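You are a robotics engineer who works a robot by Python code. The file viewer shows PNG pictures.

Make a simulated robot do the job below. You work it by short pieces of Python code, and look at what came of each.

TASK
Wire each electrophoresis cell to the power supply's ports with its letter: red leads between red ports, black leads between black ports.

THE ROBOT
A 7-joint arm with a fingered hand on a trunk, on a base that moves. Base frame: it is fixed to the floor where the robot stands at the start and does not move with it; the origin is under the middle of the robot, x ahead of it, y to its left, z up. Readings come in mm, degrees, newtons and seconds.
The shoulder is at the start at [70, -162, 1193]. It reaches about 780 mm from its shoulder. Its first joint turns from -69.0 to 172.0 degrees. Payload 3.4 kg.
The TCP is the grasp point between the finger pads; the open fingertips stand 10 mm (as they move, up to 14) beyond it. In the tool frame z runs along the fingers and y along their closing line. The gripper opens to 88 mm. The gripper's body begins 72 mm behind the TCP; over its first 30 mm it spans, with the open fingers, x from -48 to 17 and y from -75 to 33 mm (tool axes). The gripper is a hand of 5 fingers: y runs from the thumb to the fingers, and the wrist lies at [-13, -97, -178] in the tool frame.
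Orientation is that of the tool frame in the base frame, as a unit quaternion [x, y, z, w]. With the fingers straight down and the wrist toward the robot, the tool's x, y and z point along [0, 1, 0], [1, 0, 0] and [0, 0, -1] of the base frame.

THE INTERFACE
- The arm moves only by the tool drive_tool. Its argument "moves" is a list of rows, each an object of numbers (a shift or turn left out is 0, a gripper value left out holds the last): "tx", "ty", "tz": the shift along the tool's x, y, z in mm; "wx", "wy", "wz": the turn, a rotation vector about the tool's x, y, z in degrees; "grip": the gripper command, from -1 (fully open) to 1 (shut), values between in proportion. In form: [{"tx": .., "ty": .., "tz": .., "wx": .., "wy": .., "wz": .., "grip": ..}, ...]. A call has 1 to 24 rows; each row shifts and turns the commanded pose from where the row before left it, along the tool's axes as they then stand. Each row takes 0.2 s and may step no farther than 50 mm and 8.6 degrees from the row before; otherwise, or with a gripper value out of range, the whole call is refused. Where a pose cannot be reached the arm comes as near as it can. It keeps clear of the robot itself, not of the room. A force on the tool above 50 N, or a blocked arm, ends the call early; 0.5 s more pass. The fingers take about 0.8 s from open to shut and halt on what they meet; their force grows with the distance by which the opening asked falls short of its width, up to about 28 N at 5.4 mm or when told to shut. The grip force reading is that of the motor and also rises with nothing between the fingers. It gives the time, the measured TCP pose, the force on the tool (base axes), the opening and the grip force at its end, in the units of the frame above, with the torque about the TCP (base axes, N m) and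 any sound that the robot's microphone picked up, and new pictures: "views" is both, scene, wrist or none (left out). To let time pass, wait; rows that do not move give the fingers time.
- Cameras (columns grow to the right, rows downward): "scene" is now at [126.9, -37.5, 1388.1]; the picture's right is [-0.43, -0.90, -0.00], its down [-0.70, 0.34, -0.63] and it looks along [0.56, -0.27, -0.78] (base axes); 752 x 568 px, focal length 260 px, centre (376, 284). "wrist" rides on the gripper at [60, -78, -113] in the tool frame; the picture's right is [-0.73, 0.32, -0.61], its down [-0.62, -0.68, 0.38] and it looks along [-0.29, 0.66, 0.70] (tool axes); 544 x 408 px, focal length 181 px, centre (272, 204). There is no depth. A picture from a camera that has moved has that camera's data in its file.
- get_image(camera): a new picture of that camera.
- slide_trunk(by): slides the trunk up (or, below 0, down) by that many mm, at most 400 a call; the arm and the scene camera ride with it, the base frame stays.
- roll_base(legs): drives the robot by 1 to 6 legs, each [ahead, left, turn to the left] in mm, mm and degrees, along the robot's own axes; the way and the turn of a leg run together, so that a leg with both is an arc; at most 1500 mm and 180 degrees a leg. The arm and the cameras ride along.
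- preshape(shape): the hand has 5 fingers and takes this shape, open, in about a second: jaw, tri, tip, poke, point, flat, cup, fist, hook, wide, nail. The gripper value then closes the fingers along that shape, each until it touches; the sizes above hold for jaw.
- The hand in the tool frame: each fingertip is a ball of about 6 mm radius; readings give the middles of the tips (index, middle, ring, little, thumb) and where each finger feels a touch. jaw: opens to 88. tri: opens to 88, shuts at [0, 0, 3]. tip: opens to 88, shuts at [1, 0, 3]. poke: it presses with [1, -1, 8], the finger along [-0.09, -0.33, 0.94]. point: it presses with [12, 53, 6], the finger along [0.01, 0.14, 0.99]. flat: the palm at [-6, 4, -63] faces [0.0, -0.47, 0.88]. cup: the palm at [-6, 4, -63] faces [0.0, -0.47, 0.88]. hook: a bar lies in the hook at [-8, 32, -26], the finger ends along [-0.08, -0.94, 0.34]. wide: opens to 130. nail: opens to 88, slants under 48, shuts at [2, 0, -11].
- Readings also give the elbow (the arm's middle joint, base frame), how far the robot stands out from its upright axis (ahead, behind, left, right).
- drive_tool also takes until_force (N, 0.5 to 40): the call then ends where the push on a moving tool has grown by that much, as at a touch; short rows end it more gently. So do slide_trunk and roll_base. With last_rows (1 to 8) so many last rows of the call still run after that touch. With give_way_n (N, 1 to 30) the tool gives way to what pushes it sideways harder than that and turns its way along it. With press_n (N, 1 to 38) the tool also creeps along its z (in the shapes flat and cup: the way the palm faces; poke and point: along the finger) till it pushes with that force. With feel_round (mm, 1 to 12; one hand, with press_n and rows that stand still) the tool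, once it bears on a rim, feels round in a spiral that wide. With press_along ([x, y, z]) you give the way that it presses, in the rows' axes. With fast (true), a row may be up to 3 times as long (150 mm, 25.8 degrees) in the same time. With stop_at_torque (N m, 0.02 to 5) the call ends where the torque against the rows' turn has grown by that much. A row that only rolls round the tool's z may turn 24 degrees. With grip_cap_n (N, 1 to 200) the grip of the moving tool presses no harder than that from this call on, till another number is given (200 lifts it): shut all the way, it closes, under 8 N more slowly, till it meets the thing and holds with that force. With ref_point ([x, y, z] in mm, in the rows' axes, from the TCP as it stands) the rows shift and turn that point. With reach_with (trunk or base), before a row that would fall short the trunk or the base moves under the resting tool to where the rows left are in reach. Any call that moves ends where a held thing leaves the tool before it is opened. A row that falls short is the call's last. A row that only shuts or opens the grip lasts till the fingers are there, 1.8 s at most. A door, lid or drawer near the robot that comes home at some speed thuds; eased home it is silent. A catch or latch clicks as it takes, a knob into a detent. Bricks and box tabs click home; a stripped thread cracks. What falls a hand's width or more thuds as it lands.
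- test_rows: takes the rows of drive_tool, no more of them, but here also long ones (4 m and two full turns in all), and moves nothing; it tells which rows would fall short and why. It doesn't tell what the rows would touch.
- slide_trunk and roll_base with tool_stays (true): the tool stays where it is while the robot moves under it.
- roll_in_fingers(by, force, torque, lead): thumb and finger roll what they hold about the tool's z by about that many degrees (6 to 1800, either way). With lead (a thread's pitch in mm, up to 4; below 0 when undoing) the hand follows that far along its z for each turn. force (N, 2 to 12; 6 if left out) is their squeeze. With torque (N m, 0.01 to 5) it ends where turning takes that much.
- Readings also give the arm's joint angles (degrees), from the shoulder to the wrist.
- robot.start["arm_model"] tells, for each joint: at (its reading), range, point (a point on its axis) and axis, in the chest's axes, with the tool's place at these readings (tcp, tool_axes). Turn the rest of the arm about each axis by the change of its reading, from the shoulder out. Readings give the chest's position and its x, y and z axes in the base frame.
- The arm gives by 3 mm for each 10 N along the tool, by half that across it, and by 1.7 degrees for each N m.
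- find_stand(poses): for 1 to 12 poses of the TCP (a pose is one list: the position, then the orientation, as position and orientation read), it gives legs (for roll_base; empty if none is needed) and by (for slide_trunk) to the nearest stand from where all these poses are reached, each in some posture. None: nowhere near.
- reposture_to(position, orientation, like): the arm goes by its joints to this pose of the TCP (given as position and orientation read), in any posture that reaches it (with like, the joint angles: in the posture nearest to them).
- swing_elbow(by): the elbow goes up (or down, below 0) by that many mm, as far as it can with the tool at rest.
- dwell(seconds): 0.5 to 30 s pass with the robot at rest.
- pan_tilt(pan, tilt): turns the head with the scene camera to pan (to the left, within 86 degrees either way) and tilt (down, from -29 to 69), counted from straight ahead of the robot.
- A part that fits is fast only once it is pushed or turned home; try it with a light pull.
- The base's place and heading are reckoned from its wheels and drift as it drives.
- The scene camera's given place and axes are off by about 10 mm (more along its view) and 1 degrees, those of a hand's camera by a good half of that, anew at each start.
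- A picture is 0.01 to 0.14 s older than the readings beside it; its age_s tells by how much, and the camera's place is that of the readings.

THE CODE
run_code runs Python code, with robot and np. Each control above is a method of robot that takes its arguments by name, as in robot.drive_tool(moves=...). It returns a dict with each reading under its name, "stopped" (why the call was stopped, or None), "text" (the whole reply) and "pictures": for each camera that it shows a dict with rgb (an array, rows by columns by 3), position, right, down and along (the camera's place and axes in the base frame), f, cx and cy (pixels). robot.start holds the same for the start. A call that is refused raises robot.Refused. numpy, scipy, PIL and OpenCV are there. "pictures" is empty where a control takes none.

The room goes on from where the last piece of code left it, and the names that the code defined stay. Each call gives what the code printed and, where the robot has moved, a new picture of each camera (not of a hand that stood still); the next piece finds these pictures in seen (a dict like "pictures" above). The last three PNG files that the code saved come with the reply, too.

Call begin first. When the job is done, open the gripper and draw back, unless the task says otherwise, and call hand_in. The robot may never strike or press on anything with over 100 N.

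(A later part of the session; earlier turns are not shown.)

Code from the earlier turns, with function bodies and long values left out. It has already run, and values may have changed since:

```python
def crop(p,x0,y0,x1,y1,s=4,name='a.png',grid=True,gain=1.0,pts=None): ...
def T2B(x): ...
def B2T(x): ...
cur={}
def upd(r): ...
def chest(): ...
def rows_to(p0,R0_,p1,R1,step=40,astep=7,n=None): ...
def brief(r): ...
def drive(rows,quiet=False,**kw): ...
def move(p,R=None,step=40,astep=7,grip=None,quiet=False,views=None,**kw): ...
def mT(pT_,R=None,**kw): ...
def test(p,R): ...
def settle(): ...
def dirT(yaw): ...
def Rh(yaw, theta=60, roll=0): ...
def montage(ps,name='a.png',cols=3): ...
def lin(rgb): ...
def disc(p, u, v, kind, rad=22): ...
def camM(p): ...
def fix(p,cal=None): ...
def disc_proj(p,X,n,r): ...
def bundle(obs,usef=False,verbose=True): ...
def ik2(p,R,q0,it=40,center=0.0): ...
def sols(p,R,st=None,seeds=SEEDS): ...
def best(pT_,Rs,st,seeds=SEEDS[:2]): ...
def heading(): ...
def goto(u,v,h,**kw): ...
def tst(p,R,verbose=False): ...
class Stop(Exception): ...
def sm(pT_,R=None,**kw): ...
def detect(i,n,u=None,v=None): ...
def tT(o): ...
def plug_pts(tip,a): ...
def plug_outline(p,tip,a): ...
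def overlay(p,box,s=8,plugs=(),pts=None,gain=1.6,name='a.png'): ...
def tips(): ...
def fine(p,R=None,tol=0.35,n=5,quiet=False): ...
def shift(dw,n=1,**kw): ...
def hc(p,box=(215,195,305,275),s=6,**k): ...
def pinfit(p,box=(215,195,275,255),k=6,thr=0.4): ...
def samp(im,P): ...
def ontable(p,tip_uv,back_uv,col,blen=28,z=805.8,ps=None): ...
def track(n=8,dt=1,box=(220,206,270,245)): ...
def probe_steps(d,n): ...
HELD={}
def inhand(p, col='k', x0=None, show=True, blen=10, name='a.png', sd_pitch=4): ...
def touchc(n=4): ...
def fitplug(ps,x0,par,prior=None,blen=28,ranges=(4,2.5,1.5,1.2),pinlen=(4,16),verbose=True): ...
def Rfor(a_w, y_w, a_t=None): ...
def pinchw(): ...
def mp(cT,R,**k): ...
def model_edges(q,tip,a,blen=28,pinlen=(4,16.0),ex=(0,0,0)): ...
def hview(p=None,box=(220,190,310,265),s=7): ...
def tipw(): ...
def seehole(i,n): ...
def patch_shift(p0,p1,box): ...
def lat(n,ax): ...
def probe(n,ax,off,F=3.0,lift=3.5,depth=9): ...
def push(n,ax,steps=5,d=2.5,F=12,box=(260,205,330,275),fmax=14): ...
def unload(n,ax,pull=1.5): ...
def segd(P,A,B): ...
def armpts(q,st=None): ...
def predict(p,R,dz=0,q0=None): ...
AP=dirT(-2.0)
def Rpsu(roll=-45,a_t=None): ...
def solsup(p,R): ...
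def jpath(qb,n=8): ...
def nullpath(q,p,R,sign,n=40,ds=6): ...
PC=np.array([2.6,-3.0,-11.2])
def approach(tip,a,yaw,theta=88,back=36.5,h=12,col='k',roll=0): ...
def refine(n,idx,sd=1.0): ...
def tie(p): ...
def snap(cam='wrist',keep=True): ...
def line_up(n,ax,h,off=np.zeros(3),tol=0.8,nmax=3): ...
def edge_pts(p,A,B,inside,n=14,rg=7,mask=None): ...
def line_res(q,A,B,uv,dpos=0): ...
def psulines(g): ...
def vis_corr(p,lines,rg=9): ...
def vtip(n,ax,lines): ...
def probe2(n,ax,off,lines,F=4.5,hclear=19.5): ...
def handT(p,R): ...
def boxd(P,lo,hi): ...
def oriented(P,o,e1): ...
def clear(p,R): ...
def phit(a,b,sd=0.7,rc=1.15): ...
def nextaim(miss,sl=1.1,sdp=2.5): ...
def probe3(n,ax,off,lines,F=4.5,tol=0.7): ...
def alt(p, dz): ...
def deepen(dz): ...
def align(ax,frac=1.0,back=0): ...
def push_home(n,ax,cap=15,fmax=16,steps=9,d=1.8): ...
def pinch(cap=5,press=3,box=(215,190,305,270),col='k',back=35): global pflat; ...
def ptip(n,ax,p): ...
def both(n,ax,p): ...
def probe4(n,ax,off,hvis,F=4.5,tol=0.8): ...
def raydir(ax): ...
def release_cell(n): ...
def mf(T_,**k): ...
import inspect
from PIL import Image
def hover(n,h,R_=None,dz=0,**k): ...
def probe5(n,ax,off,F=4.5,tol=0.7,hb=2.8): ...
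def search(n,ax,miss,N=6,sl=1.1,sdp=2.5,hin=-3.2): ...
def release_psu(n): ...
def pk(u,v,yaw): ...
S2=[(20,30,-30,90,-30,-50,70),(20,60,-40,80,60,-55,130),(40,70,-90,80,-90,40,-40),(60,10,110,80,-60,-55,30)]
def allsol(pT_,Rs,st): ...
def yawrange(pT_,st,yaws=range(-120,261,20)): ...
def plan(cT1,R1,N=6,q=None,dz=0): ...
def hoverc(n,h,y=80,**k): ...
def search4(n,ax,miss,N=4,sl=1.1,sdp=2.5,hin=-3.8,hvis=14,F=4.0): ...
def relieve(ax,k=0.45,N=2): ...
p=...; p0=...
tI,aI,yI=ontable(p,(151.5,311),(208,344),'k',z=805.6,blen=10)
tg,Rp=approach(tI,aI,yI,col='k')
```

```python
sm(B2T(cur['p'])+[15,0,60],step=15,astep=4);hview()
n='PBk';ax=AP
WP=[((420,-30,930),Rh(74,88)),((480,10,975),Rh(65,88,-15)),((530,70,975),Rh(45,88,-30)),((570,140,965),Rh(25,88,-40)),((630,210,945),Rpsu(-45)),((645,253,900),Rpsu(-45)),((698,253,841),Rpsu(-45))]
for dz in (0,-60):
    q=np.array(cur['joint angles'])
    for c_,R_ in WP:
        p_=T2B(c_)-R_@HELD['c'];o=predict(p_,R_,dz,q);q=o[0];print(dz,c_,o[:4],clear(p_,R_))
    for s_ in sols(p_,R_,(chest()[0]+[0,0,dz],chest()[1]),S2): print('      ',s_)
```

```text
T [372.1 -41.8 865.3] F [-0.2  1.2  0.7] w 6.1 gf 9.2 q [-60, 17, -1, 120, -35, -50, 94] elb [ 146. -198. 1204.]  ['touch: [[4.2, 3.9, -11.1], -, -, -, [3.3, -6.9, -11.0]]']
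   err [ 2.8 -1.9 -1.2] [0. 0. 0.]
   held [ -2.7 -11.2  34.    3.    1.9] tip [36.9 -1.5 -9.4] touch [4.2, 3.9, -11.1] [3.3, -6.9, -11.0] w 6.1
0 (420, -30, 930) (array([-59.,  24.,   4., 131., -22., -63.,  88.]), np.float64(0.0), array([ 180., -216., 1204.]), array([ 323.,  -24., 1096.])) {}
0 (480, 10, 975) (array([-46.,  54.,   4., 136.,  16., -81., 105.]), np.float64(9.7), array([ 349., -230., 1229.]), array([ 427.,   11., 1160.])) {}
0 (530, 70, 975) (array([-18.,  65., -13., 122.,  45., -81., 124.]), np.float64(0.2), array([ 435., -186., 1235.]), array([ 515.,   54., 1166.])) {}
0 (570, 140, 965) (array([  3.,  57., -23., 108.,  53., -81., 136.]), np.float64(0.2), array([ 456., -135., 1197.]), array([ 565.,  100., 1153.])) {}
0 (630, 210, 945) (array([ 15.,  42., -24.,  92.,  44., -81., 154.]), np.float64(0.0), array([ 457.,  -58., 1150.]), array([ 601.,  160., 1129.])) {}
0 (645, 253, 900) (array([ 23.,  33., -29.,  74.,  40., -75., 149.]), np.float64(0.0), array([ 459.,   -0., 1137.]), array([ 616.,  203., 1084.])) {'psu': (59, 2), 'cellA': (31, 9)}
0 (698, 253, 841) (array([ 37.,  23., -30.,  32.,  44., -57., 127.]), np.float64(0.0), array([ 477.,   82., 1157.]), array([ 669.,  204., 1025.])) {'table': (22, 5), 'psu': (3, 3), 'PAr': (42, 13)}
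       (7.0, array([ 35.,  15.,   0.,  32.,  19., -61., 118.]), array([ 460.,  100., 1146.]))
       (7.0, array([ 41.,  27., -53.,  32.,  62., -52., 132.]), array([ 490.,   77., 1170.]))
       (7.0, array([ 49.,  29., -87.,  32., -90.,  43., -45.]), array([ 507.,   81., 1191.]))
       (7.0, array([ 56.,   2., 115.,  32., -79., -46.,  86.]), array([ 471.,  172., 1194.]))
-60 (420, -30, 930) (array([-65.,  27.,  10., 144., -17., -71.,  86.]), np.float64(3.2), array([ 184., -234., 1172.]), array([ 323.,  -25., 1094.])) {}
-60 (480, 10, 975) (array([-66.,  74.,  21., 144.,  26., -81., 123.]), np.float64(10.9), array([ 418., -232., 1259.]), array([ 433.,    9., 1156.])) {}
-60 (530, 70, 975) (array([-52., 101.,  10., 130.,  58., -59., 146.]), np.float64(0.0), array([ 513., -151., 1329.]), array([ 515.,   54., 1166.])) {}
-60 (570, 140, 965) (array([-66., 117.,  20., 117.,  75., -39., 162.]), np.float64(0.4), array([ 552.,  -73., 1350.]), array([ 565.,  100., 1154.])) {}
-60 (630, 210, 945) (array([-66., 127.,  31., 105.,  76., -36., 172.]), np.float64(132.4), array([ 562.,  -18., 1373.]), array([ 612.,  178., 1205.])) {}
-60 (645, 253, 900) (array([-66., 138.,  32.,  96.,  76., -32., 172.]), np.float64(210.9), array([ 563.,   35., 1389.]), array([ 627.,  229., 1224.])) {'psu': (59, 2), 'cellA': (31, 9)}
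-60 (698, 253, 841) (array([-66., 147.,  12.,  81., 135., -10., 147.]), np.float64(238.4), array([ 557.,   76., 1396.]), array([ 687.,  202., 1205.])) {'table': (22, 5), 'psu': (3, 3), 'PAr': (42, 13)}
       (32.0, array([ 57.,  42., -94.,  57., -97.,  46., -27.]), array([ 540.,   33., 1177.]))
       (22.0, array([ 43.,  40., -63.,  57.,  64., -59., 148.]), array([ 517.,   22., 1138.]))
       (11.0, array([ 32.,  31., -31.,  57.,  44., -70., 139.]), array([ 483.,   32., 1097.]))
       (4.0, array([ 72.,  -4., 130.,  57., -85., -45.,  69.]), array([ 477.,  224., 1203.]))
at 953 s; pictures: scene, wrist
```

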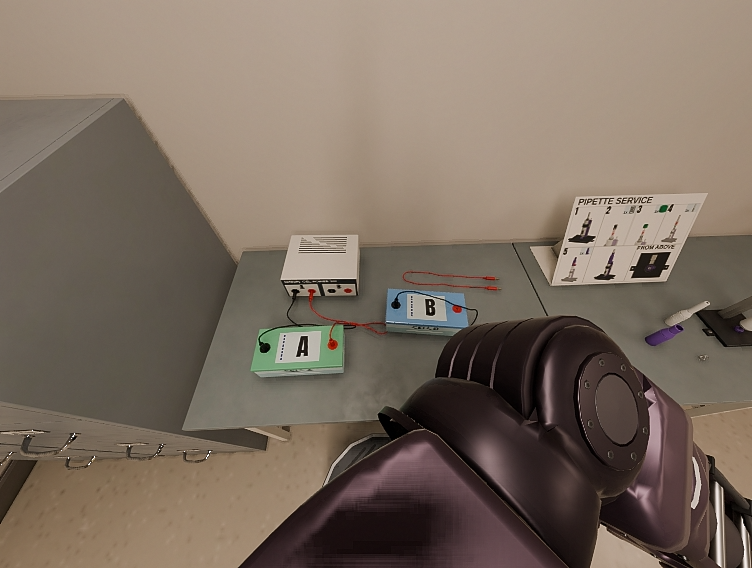

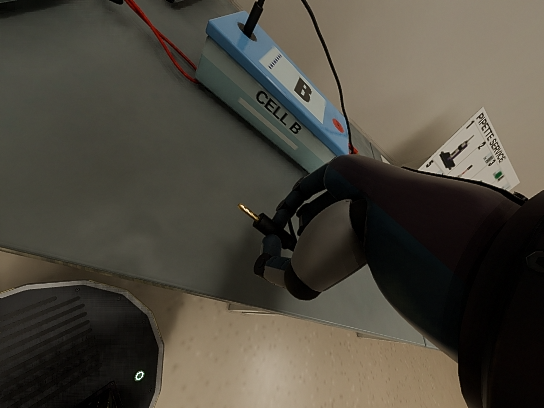

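```python
ims=[]
for c_,R_ in [((420,-30,920),Rh(74,88,-8)),((480,0,950),Rh(65,88,-25))]:
    p_=T2B(c_)-R_@HELD['c'];print(clear(p_,R_),predict(p_,R_)[:3])
    mp(c_,R_,step=15,astep=4);ims.append(hview(s=5))
n_=nullpath(np.array(cur['joint angles']),cur['p'],cur['R'],-1,n=50)
for q,e in n_[::4]: 
    print(q.round(0),e.round(0),end='  -> ')
    for c_,R_ in [((530,70,955),Rh(45,88,-38)),((570,140,955),Rh(25,88,-45)),((630,210,940),Rpsu(-45)),((645,253,900),Rpsu(-45))]:
        o=predict(T2B(c_)-R_@HELD['c'],R_,0,q);q=o[0];print(int(q[5]),int(o[1]),end='; ')
    print(o[:3])
montage(ims,cols=2)
```

```text
{} (array([-58.,  30.,   6., 130.,  -9., -64.,  86.]), np.float64(0.0), array([ 209., -226., 1208.]))
T [417.3 -30.6 910.3] F [0.4 0.2 0. ] w 6.1 gf 9.8 q [-58, 30, 5, 131, -10, -65, 88] elb [ 209. -223. 1212.]  ['touch: [[4.1, 3.6, -11.6], -, -, -, [3.9, -7.6, -11.9]]']
   err [-2.2  1.9  1.6] [-0.  -0.2 -0.2]
   held [ -2.9 -11.7  34.1   3.8   1.8] tip [36.9 -1.8 -9.5] touch [4.1, 3.6, -11.6] [3.9, -7.6, -11.9] w 6.1
{} (array([-45.,  43.,  14., 127.,  28., -80.,  86.]), np.float64(0.0), array([ 305., -220., 1197.]))
T [478.2  -0.4 936.5] F [ 0.1  0.4 -0.5] w 6.1 gf 10.4 q [-45, 48, 11, 127, 29, -77, 91] elb [ 329. -223. 1212.]  ['touch: [[3.9, 3.8, -11.4], -, -, -, [2.5, -7.5, -10.8]]']
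   err [ 2.2  0.5 -2.7] [-0.1  0.4 -0.1]
   held [ -3.1 -11.9  34.1   4.6   2.7] tip [36.9 -1.5 -9.2] touch [3.9, 3.8, -11.4] [2.5, -7.5, -10.8] w 6.1
[-46.  52.   9. 126.  30. -75.  95.] [ 341. -230. 1223.]  -> -81 0; -81 0; -81 0; -75 0; (array([ 21.,  31., -26.,  76.,  36., -75., 149.]), np.float64(0.0), array([ 452.,   -0., 1130.]))
[-48.  66.   1. 126.  31. -66. 110.] [ 396. -230. 1269.]  -> -74 0; -81 0; -81 0; -75 0; (array([ 21.,  31., -26.,  76.,  36., -75., 149.]), np.float64(0.0), array([ 452.,   -0., 1130.]))
[-45.  78. -11. 126.  29. -59. 124.] [ 443. -213. 1306.]  -> -69 0; -78 0; -81 0; -75 0; (array([ 21.,  31., -26.,  76.,  36., -75., 149.]), np.float64(0.0), array([ 452.,   -0., 1130.]))
[-32.  84. -28. 126.  28. -56. 131.] [ 465. -200. 1322.]  -> -65 0; -75 0; -80 0; -74 0; (array([ 22.,  33., -29.,  76.,  38., -74., 150.]), np.float64(0.0), array([ 457.,   -3., 1134.]))
[-16.  86. -46. 127.  27. -55. 134.] [ 473. -193. 1327.]  -> -60 0; -68 0; -75 0; -70 0; (array([ 25.,  37., -38.,  76.,  43., -70., 155.]), np.float64(0.0), array([ 472.,  -10., 1149.]))
[  1.  87. -63. 127.  26. -54. 136.] [ 478. -190. 1331.]  -> -56 0; -61 0; -68 0; -65 0; (array([ 31.,  41., -51.,  76.,  49., -65., 160.]), np.float64(0.0), array([ 492.,  -14., 1170.]))
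[ 17.  87. -80. 127.  26. -54. 137.] [ 481. -187. 1333.]  -> -53 0; -55 0; -61 0; -59 0; (array([ 39.,  45., -66.,  76.,  56., -59., 166.]), np.float64(0.0), array([ 512.,  -13., 1195.]))
[ 34.  87. -97. 127.  26. -53. 138.] [ 484. -184. 1335.]  -> -50 0; -50 0; -60 2; -57 0; (array([ 41.,  45., -70.,  76.,  57., -57., 167.]), np.float64(0.0), array([ 517.,  -11., 1201.]))
[  51.   87. -115.  127.   25.  -53.  139.] [ 487. -181. 1337.]  -> -48 0; -45 0; -58 6; -56 0; (array([ 43.,  46., -73.,  76.,  58., -56., 168.]), np.float64(0.0), array([ 520.,  -10., 1206.]))
[  67.   86. -132.  127.   25.  -52.  141.] [ 491. -177. 1340.]  -> -45 0; -40 0; -57 9; -54 0; (array([ 44.,  46., -76.,  76.,  60., -54., 169.]), np.float64(0.0), array([ 524.,   -9., 1211.]))
at 956 s; pictures: scene, wrist, a.png
```

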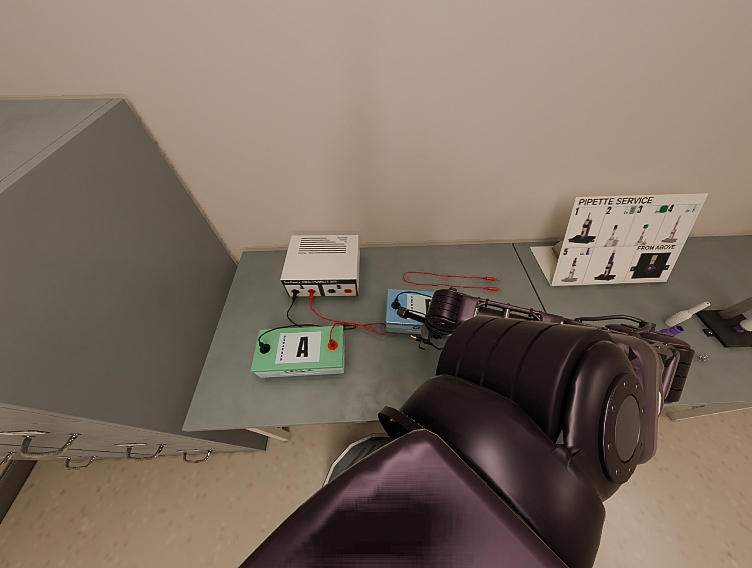

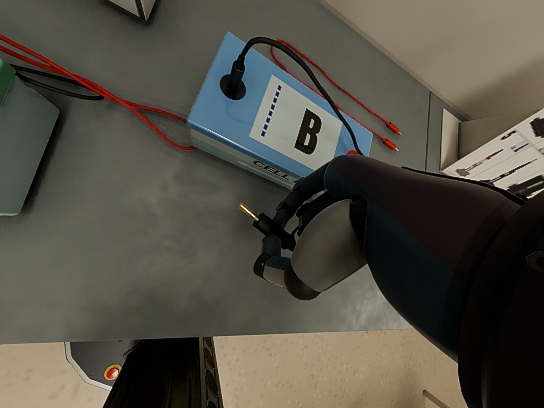

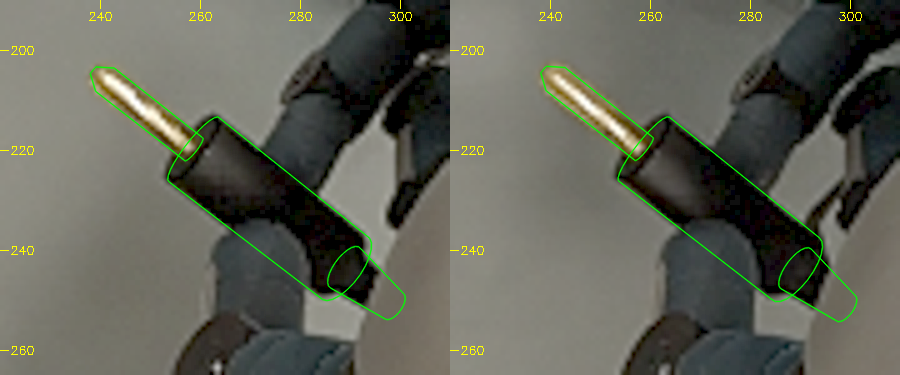

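```python
r=upd(robot.swing_elbow(by=108));brief(r);ims=[hview(s=5)]
for c_,R_ in [((520,70,955),Rh(48,88,-36)),((560,130,955),Rh(28,88,-43))]:
    p_=T2B(c_)-R_@HELD['c'];print(clear(p_,R_),predict(p_,R_)[:3])
    mp(c_,R_,step=15,astep=4);ims.append(hview(s=5))
montage(ims,cols=3)
```

```text
T [477.8  -0.4 937.4] F [-0.  -0.1 -0.6] w 5.7 gf 10.6 q [-40, 83, -18, 127, 28, -57, 129] elb [ 454. -201. 1320.]  ['touch: [[4.1, 3.8, -10.9], -, -, -, [3.3, -7.5, -10.8]]']
   held [ -3.1 -11.8  33.9   5.9   1.1] tip [36.7 -2.4 -8.3] touch [4.1, 3.8, -10.9] [3.3, -7.5, -10.8] w 5.7
{} (array([-19.,  69., -17., 118.,  51., -69., 120.]), np.float64(0.0), array([ 443., -188., 1249.]))
T [514.2  71.4 945.7] F [ 0.1  0.4 -0.2] w 5.7 gf 10.0 q [-18, 68, -18, 118, 50, -70, 120] elb [ 441. -189. 1250.]  ['touch: [[4.1, 4.0, -11.1], -, -, -, [3.8, -7.6, -10.8]]']
   err [-0.2 -0.2  0.7] [-0.1 -0.  -0.1]
   held [ -2.9 -11.5  33.9   5.3  -0. ] tip [36.6 -2.9 -8.3] touch [4.1, 4.0, -11.1] [3.8, -7.6, -10.8] w 5.7
{} (array([ -4.,  56., -18., 108.,  54., -77., 130.]), np.float64(0.0), array([ 441., -146., 1194.]))
T [556.1 134.7 945.1] F [ 1.  -0.3 -0.7] w 5.7 gf 10.0 q [2, 62, -30, 107, 57, -70, 134] elb [ 466. -147. 1224.]  ['touch: [[4.0, 3.9, -11.1], -, -, -, [3.3, -7.8, -10.5]]']
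   err [ 1.3  0.2 -0.6] [-0.1 -0.3  0.1]
   held [ -2.8 -11.4  33.7   4.5  -0.9] tip [36.5 -3.3 -8.7] touch [4.0, 3.9, -11.1] [3.3, -7.8, -10.5] w 5.7
at 961 s; pictures: scene, wrist, a.png
```

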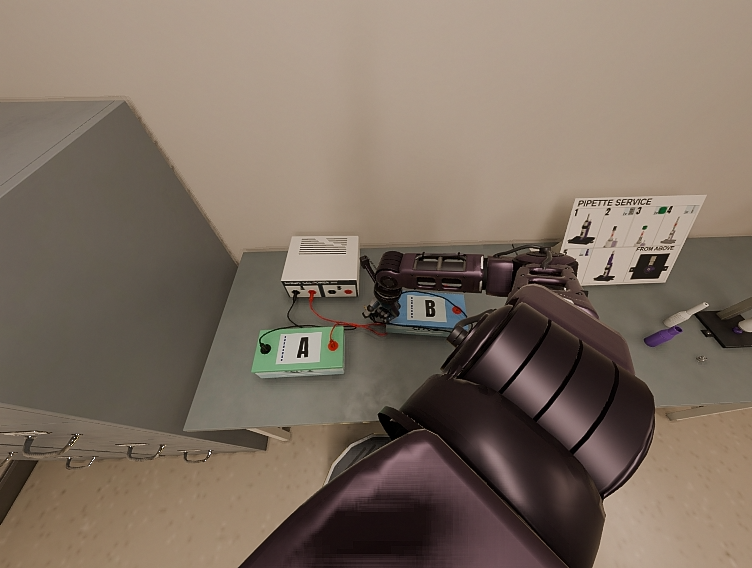

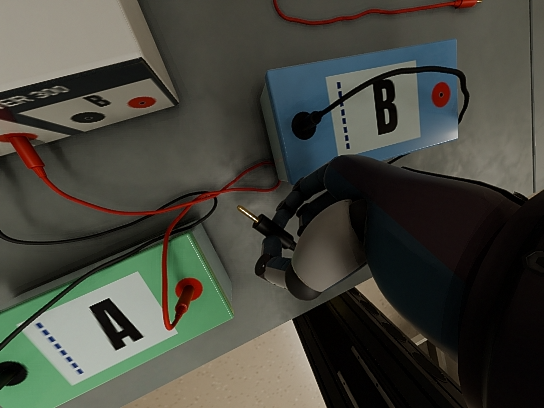

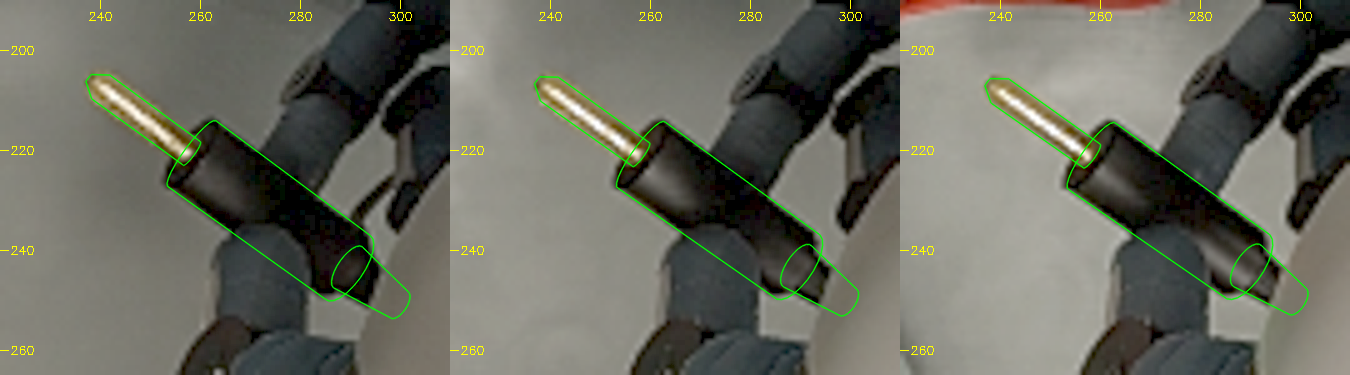

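```python
s=snap('scene');p=snap()
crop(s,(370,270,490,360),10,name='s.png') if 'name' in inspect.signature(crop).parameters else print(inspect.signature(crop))
overlay(p,(330,30,544,220),5,gain=2,name='w.png');print(B2T(settle()['mean force']))
```

```text
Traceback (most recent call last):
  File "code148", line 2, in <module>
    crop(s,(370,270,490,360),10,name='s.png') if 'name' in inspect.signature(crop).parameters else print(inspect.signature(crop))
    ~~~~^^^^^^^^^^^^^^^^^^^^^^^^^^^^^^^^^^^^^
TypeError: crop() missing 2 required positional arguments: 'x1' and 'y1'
at 961 s; pictures: none, as the robot has not moved
```

```python
overlay(s,(370,270,490,360),10,gain=1.8,name='s.png')
overlay(p,(330,30,544,220),5,gain=2,name='w.png');print(B2T(settle()['mean force']))
```

```text
[-0.14  0.23 -0.43]
at 962 s; pictures: scene, wrist, s.png, w.png
```

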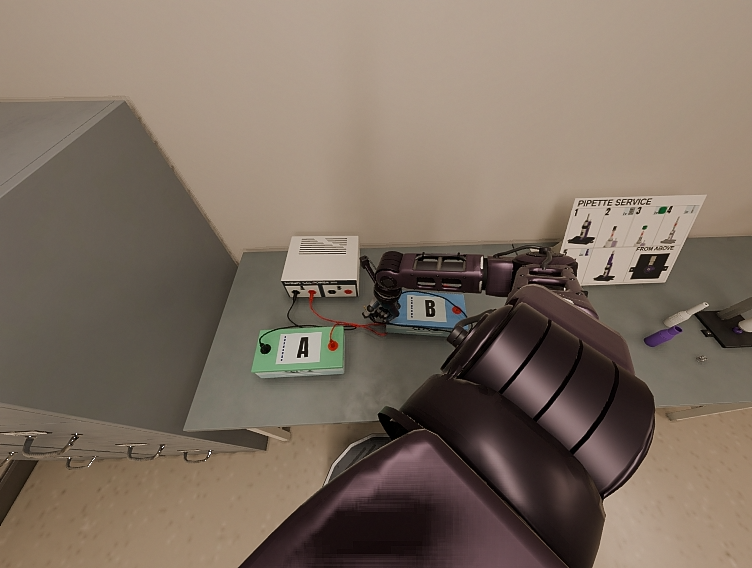

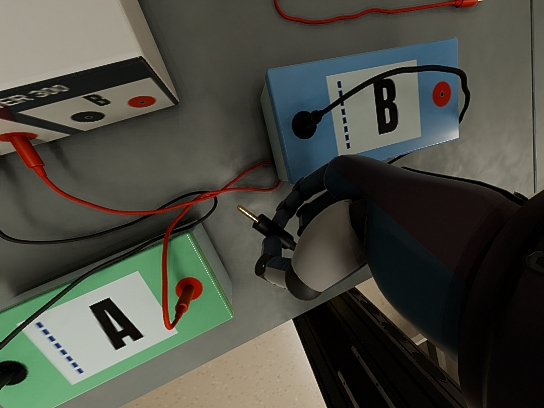

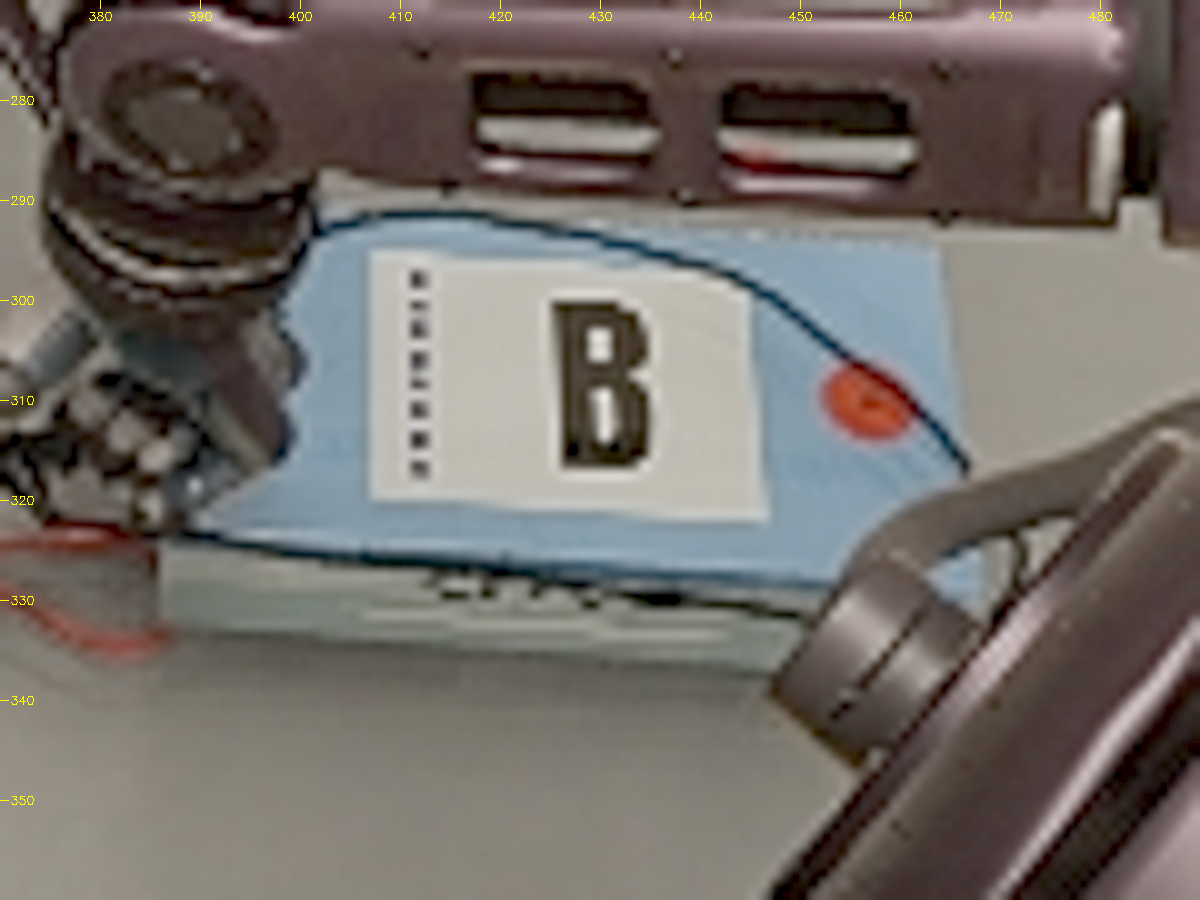

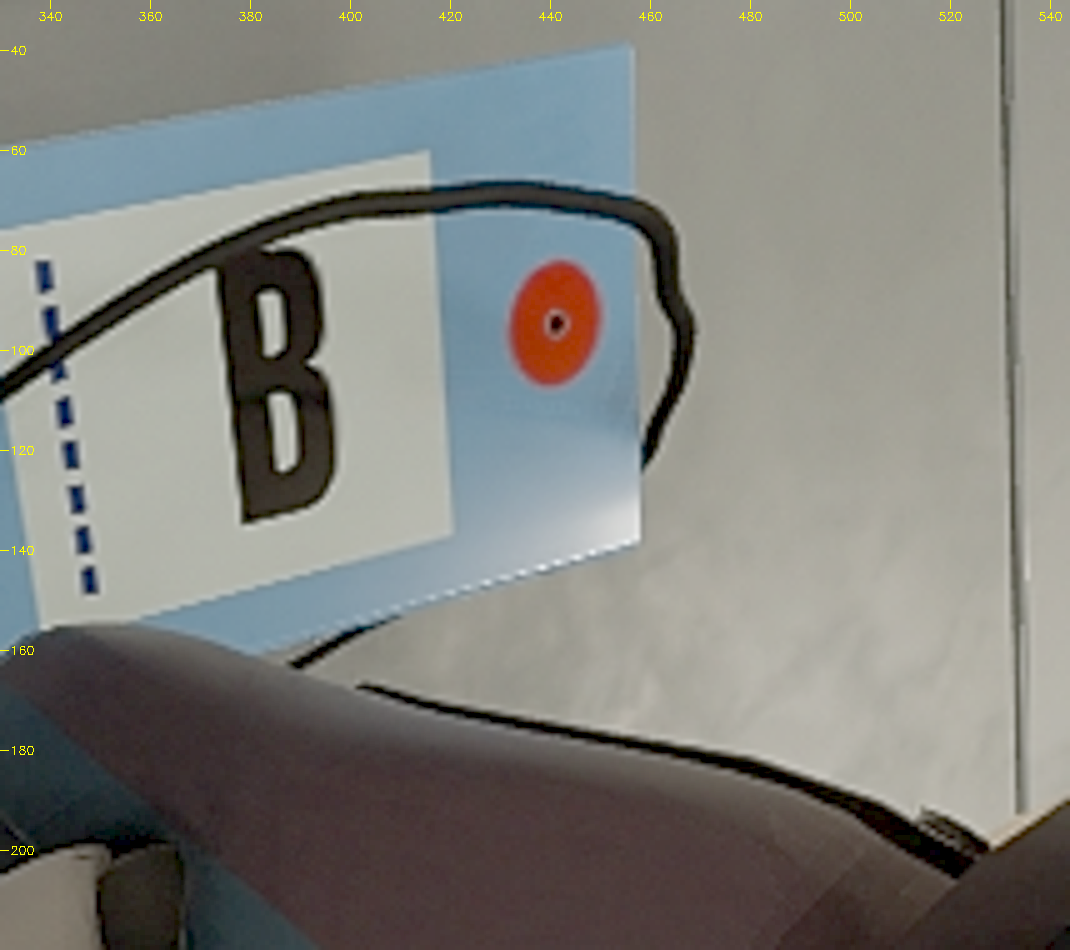

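```python
WP=[((520,70,955),Rh(48,88,-36)),((490,-20,965),Rh(60,88,-20)),((510,-150,990),Rh(58,88,0)),((570,-280,1020),Rh(48,88,15)),((640,-330,1040),Rh(42,88,20)),((640,-220,1060),Rh(48,88,20)),((605,-100,1060),Rh(55,88,18)),((570,10,1040),Rh(60,88,5)),((560,110,1000),Rh(50,88,-20)),((590,170,960),Rh(25,88,-40))]
q=np.array(cur['joint angles'])
for c_,R_ in WP:
    p_=T2B(c_)-R_@HELD['c'];o=predict(p_,R_,0,q);q=o[0];print(c_,o[:4],clear(p_,R_))
```

```text
(520, 70, 955) (array([-10.,  74., -31., 117.,  51., -63., 125.]), np.float64(0.0), array([ 463., -181., 1275.]), array([ 521.,   40., 1145.])) {}
(490, -20, 965) (array([-30.,  91., -35., 129.,  20., -57., 146.]), np.float64(0.0), array([ 479., -189., 1355.]), array([ 451.,  -22., 1154.])) {}
(510, -150, 990) (array([-15., 100., -74., 127.,  -9., -63., 172.]), np.float64(7.0), array([ 480., -188., 1401.]), array([ 418., -118., 1156.])) {}
(570, -280, 1020) (array([  35.,  105., -120.,  109.,  -10.,  -57.,  172.]), np.float64(3.3), array([ 433., -224., 1417.]), array([ 456., -206., 1156.])) {}
(640, -330, 1040) (array([  36.,  104., -113.,   94.,    2.,  -49.,  165.]), np.float64(0.0), array([ 439., -221., 1411.]), array([ 526., -236., 1164.])) {}
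(640, -220, 1060) (array([  38.,  106., -102.,  113.,    5.,  -65.,  152.]), np.float64(0.0), array([ 437., -221., 1419.]), array([ 517., -138., 1184.])) {}
(605, -100, 1060) (array([ 38.,  98., -96., 131.,   6., -81., 147.]), np.float64(22.4), array([ 461., -206., 1389.]), array([ 476.,  -36., 1189.])) {}
(570, 10, 1040) (array([ 47.,  86., -95., 136.,  19., -81., 142.]), np.float64(52.6), array([ 493., -173., 1342.]), array([ 463.,   46., 1200.])) {}
(560, 110, 1000) (array([ 52.,  73., -89., 121.,  47., -78., 142.]), np.float64(0.0), array([ 523., -120., 1307.]), array([ 521.,  115., 1189.])) {}
(590, 170, 960) (array([ 49.,  66., -85., 101.,  66., -59., 149.]), np.float64(0.0), array([ 530.,  -90., 1280.]), array([ 585.,  130., 1148.])) {}
at 962 s; pictures: none, as the robot has not moved
```

```python
WP=[((490,-20,950),Rh(62,88,-18)),((520,-150,970),Rh(62,88,10)),((580,-280,1010),Rh(58,88,30)),((640,-330,1040),Rh(55,88,38)),((650,-220,1060),Rh(62,88,42)),((620,-100,1060),Rh(70,88,45)),((585,10,1040),Rh(78,88,42)),((570,110,1010),Rh(80,88,30)),((560,125,960),Rh(70,88,0)),((560,130,950),Rh(55,88,-25))]
for dz in (0,50):
  q=np.array([-45,45,11,127,29,-77,88.])
  for c_,R_ in WP:
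    p_=T2B(c_)-R_@HELD['c'];o=predict(p_,R_,dz,q);q=o[0];print(dz,c_,o[:4],clear(p_,R_))
```

```text
0 (490, -20, 950) (array([-48.,  43.,  13., 127.,  20., -77.,  92.]), np.float64(0.0), array([ 298., -226., 1210.]), array([ 445.,  -20., 1137.])) {}
0 (520, -150, 970) (array([-65.,  33.,  25., 122., -13., -56.,  97.]), np.float64(0.0), array([ 218., -246., 1248.]), array([ 402., -111., 1117.])) {}
0 (580, -280, 1010) (array([-62.,  27.,  40., 103., -31., -38., 105.]), np.float64(0.0), array([ 200., -235., 1234.]), array([ 428., -210., 1106.])) {}
0 (640, -330, 1040) (array([-55.,  33.,  45.,  90., -35., -35., 107.]), np.float64(0.0), array([ 243., -234., 1220.]), array([ 483., -246., 1112.])) {}
0 (650, -220, 1060) (array([-52.,  31.,  38., 107., -39., -46., 101.]), np.float64(0.0), array([ 240., -222., 1203.]), array([ 479., -154., 1120.])) {}
0 (620, -100, 1060) (array([-46.,  25.,  24., 121., -51., -54.,  96.]), np.float64(0.0), array([ 223., -194., 1170.]), array([ 439.,  -57., 1110.])) {}
0 (585, 10, 1040) (array([-39.,  21.,   8., 126., -57., -59.,  88.]), np.float64(0.0), array([ 222., -160., 1138.]), array([ 403.,   27., 1100.])) {}
0 (570, 110, 1010) (array([-24.,  16.,  -5., 125., -49., -69.,  72.]), np.float64(0.0), array([ 247.,  -93., 1095.]), array([ 403.,  118., 1106.])) {}
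0 (560, 125, 960) (array([-10.,  -3.,  14., 119., -26., -81.,  46.]), np.float64(1.8), array([ 236.,   19., 1070.]), array([ 463.,  137., 1126.])) {}
0 (560, 130, 950) (array([ 30., -23.,  67., 112., -39., -81.,   9.]), np.float64(66.3), array([ 314.,  208., 1129.]), array([ 549.,   95., 1154.])) {}
50 (490, -20, 950) (array([-43.,  40.,   7., 117.,  15., -70.,  90.]), np.float64(0.0), array([ 292., -209., 1236.]), array([ 445.,  -20., 1137.])) {}
50 (520, -150, 970) (array([-58.,  31.,  18., 111., -19., -52., 101.]), np.float64(0.0), array([ 222., -230., 1268.]), array([ 402., -111., 1117.])) {}
50 (580, -280, 1010) (array([-55.,  27.,  34.,  93., -42., -35., 114.]), np.float64(0.0), array([ 213., -221., 1256.]), array([ 428., -210., 1106.])) {}
50 (640, -330, 1040) (array([-48.,  32.,  39.,  80., -49., -32., 118.]), np.float64(0.0), array([ 256., -216., 1243.]), array([ 483., -246., 1112.])) {}
50 (650, -220, 1060) (array([-46.,  29.,  32.,  97., -50., -43., 109.]), np.float64(0.0), array([ 246., -204., 1229.]), array([ 479., -154., 1120.])) {}
50 (620, -100, 1060) (array([-42.,  22.,  21., 110., -61., -49., 104.]), np.float64(0.0), array([ 222., -174., 1200.]), array([ 439.,  -57., 1110.])) {}
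50 (585, 10, 1040) (array([-36.,  17.,   7., 115., -66., -52.,  96.]), np.float64(0.0), array([ 212., -138., 1174.]), array([ 403.,   27., 1100.])) {}
50 (570, 110, 1010) (array([-24.,  11.,  -2., 114., -55., -59.,  79.]), np.float64(0.0), array([ 227.,  -74., 1139.]), array([ 403.,  118., 1106.])) {}
50 (560, 125, 960) (array([-13.,   8.,   4., 109., -23., -77.,  63.]), np.float64(0.0), array([ 261.,  -30., 1125.]), array([ 463.,  137., 1126.])) {}
50 (560, 130, 950) (array([  6., -12.,  37., 102., -19., -81.,  38.]), np.float64(39.6), array([ 273.,  103., 1127.]), array([ 534.,  122., 1143.])) {}
at 962 s; pictures: none, as the robot has not moved
```

```python
ims=[]
def carry(WP,step=15,astep=4):
    for c_,R_ in WP:
        p_=T2B(c_)-R_@HELD['c'];print(c_,clear(p_,R_))
        mp(c_,R_,step=step,astep=astep,quiet=True);print('   q',np.round(cur['joint angles']),'F',B2T(cur['force']).round(1));ims.append(hview(s=4))
        if cur['width']<4.3: print('thin');raise Stop()
carry([((520,70,950),Rh(48,88,-36)),((495,0,950),Rh(60,88,-24))])
r=upd(robot.swing_elbow(by=float(1215-cur['elbow'][2])));brief(r)
carry([((520,-150,970),Rh(62,88,10)),((580,-280,1010),Rh(58,88,30)),((640,-330,1040),Rh(55,88,38))])
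montage(ims,cols=3)
```

```text
(520, 70, 950) {}
   q [-10.  74. -32. 116.  52. -62. 125.] F [-0.2 -0.4  0.6]
   held [ -3.3 -12.   34.4   4.1   2.1] tip [37.2 -2.  -9.5] touch [4.2, 4.3, -11.7] [4.1, -7.3, -11.1] w 6.2
(495, 0, 950) {}
   q [-24.  84. -36. 125.  28. -57. 136.] F [-0.3  0.4  0. ]
   held [ -3.3 -11.9  34.3   4.    2.5] tip [37.1 -1.8 -9.5] touch [3.5, 3.6, -10.9] [3.7, -7.5, -11.7] w 6.2
T [488.8   1.  940. ] F [-0.1  0.9  0.3] w 6.2 gf 10.2 q [-44, 50, 9, 125, 29, -77, 98] elb [ 338. -223. 1218.]  ['touch: [[4.3, 3.6, -11.4], -, -, -, [4.3, -8.0, -10.7]]']
(520, -150, 970) {}
   q [-59.  24.  30. 122. -10. -55.  84.] F [ 0.  -0.1 -0.1]
   held [ -3.2 -11.5  34.1   4.1   1.3] tip [36.9 -2.4 -9. ] touch [3.1, 3.9, -10.9] [2.9, -8.0, -11.3] w 6.2
(580, -280, 1010) {}
   q [-52.  17.  49. 104. -21. -32.  80.] F [-0.2 -0.2 -0.4]
   held [ -3.1 -11.4  34.2   3.7   0.9] tip [37.  -2.6 -9.2] touch [4.1, 4.6, -10.4] [2.9, -8.2, -11.1] w 6.2
(640, -330, 1040) {}
   q [-44.  25.  55.  90. -26. -26.  81.] F [ 0.   0.4 -0.2]
   held [ -3.  -11.4  34.1   3.8   0.8] tip [36.9 -2.6 -9.1] touch [4.2, 4.1, -11.4] [3.0, -8.3, -11.4] w 6.2
at 974 s; pictures: scene, wrist, a.png
```

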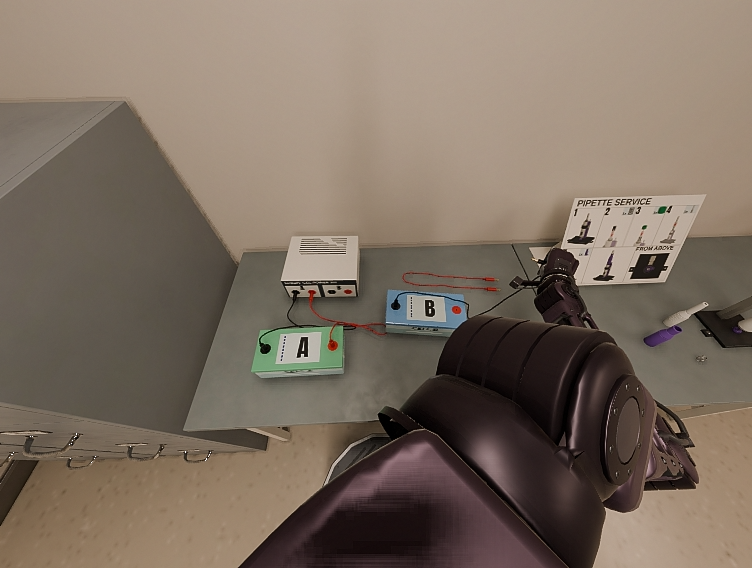

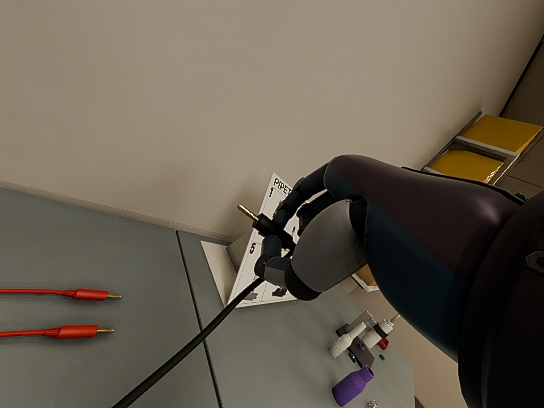

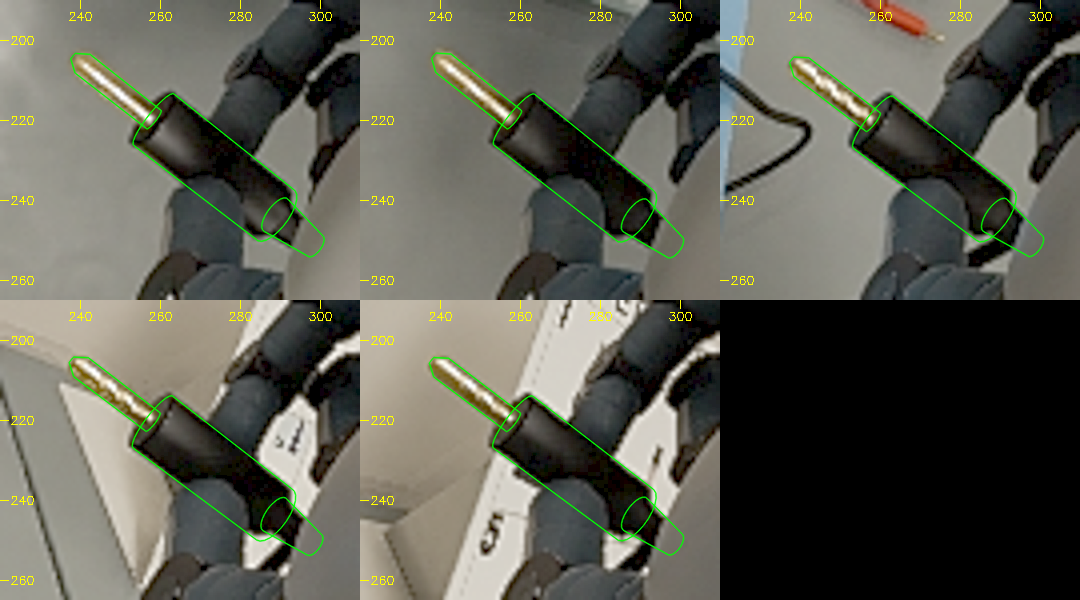

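```python
sims=[overlay(snap('scene'),(370,240,570,360),3,gain=1.8,name=None)];ims=[]
for w in [((670,-300,1075),Rh(58,88,42)),((670,-200,1090),Rh(64,88,45)),((650,-100,1090),Rh(72,88,48))]:
    carry([w]);settle();sims.append(overlay(snap('scene'),(370,240,570,360),3,gain=1.8,name=None))
montage(sims,cols=2)
```

```text
(670, -300, 1075) {}
   q [-41.  26.  54.  96. -27. -30.  78.] F [ 0.2  0.3 -0.2]
   held [ -3.1 -11.4  34.2   3.5   0.9] tip [37.1 -2.6 -9.3] touch [3.7, 3.6, -11.2] [3.2, -7.4, -11.1] w 6.2
(670, -200, 1090) {}
   q [-38.  23.  47. 111. -31. -39.  75.] F [ 0.3 -0.2 -0.1]
   held [ -3.2 -11.6  34.1   4.    1. ] tip [36.9 -2.6 -9.2] touch [3.7, 4.4, -10.8] [4.0, -8.0, -10.8] w 6.2
(650, -100, 1090) {}
   q [-34.  14.  36. 120. -43. -38.  74.] F [-0.4 -0.8 -0.5]
   held [ -3.2 -11.4  34.1   4.2   1.3] tip [36.9 -2.4 -8.9] touch [3.0, 4.8, -10.7] [3.1, -7.4, -10.8] w 6.2
at 981 s; pictures: scene, wrist, a.png
```

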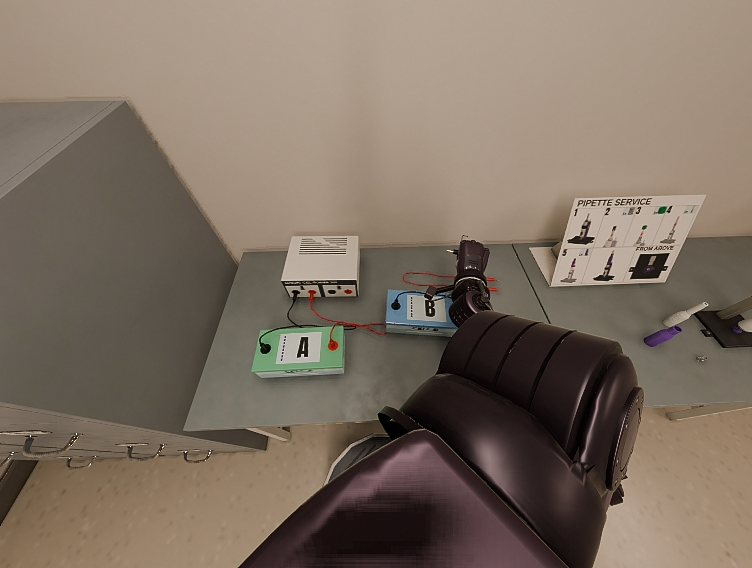

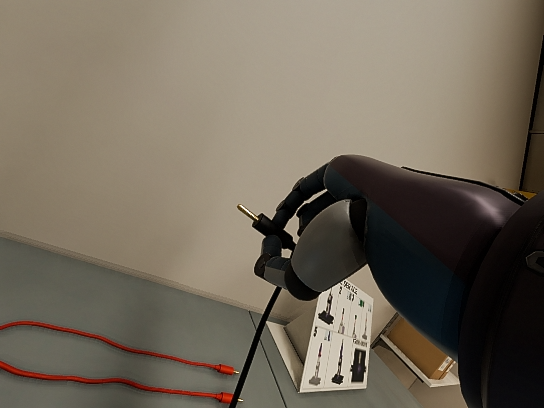

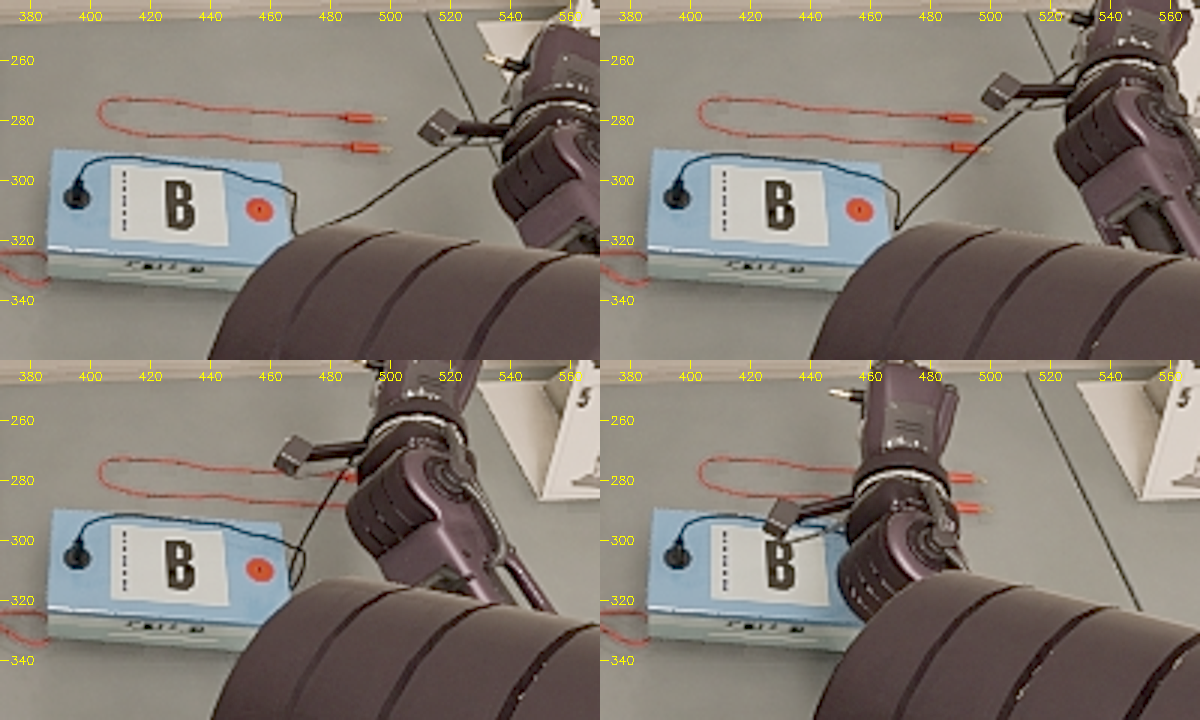

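```python
sims=[];ims=[]
for w in [((610,-20,1090),Rh(78,88,48)),((580,50,1080),Rh(82,88,48)),((570,120,1070),Rh(86,88,48))]:
    print(predict(T2B(w[0])-w[1]@HELD['c'],w[1])[:3])
    carry([w]);r=settle();print(B2T(r['mean force']));sims.append(overlay(snap('scene'),(340,230,520,350),4,gain=1.8,name=None))
montage(sims,cols=2)
```

```text
(array([-35.,   7.,  27., 129., -50., -39.,  70.]), np.float64(0.0), array([ 183., -108., 1114.]))
(610, -20, 1090) {}
   q [-37.  12.  23. 129. -53. -44.  77.] F [-0.6 -0.1  1.7]
   held [ -3.3 -11.6  34.1   4.    1.2] tip [36.9 -2.6 -9.2] touch [4.6, 3.8, -10.6] [3.5, -8.8, -10.0] w 6.2
[0.29 0.29 0.03]
(array([-34.,   6.,  12., 131., -62., -45.,  74.]), np.float64(0.0), array([ 178.,  -98., 1109.]))
(580, 50, 1080) {}
   q [-35.  13.   8. 131. -63. -53.  78.] F [-0.4  0.4 -0.4]
   held [ -3.3 -11.6  34.1   4.    1.2] tip [36.9 -2.6 -9.2] touch [4.6, 3.6, -11.4] [3.4, -7.9, -11.3] w 6.2
[ 0.15  0.4  -0.54]
(array([-28.,   9.,  -2., 128., -69., -53.,  76.]), np.float64(0.0), array([ 207.,  -84., 1096.]))
(570, 120, 1070) {}
   q [-28.  12.  -4. 128. -70. -56.  78.] F [-0.2  0.9 -0.1]
   held [ -3.8 -11.8  34.2   5.6   2.5] tip [36.9 -2.3 -8.5] touch [3.3, 3.9, -11.1] [3.5, -8.6, -10.6] w 5.7
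[-0.37  0.04 -0.06]
at 988 s; pictures: scene, wrist, a.png
```

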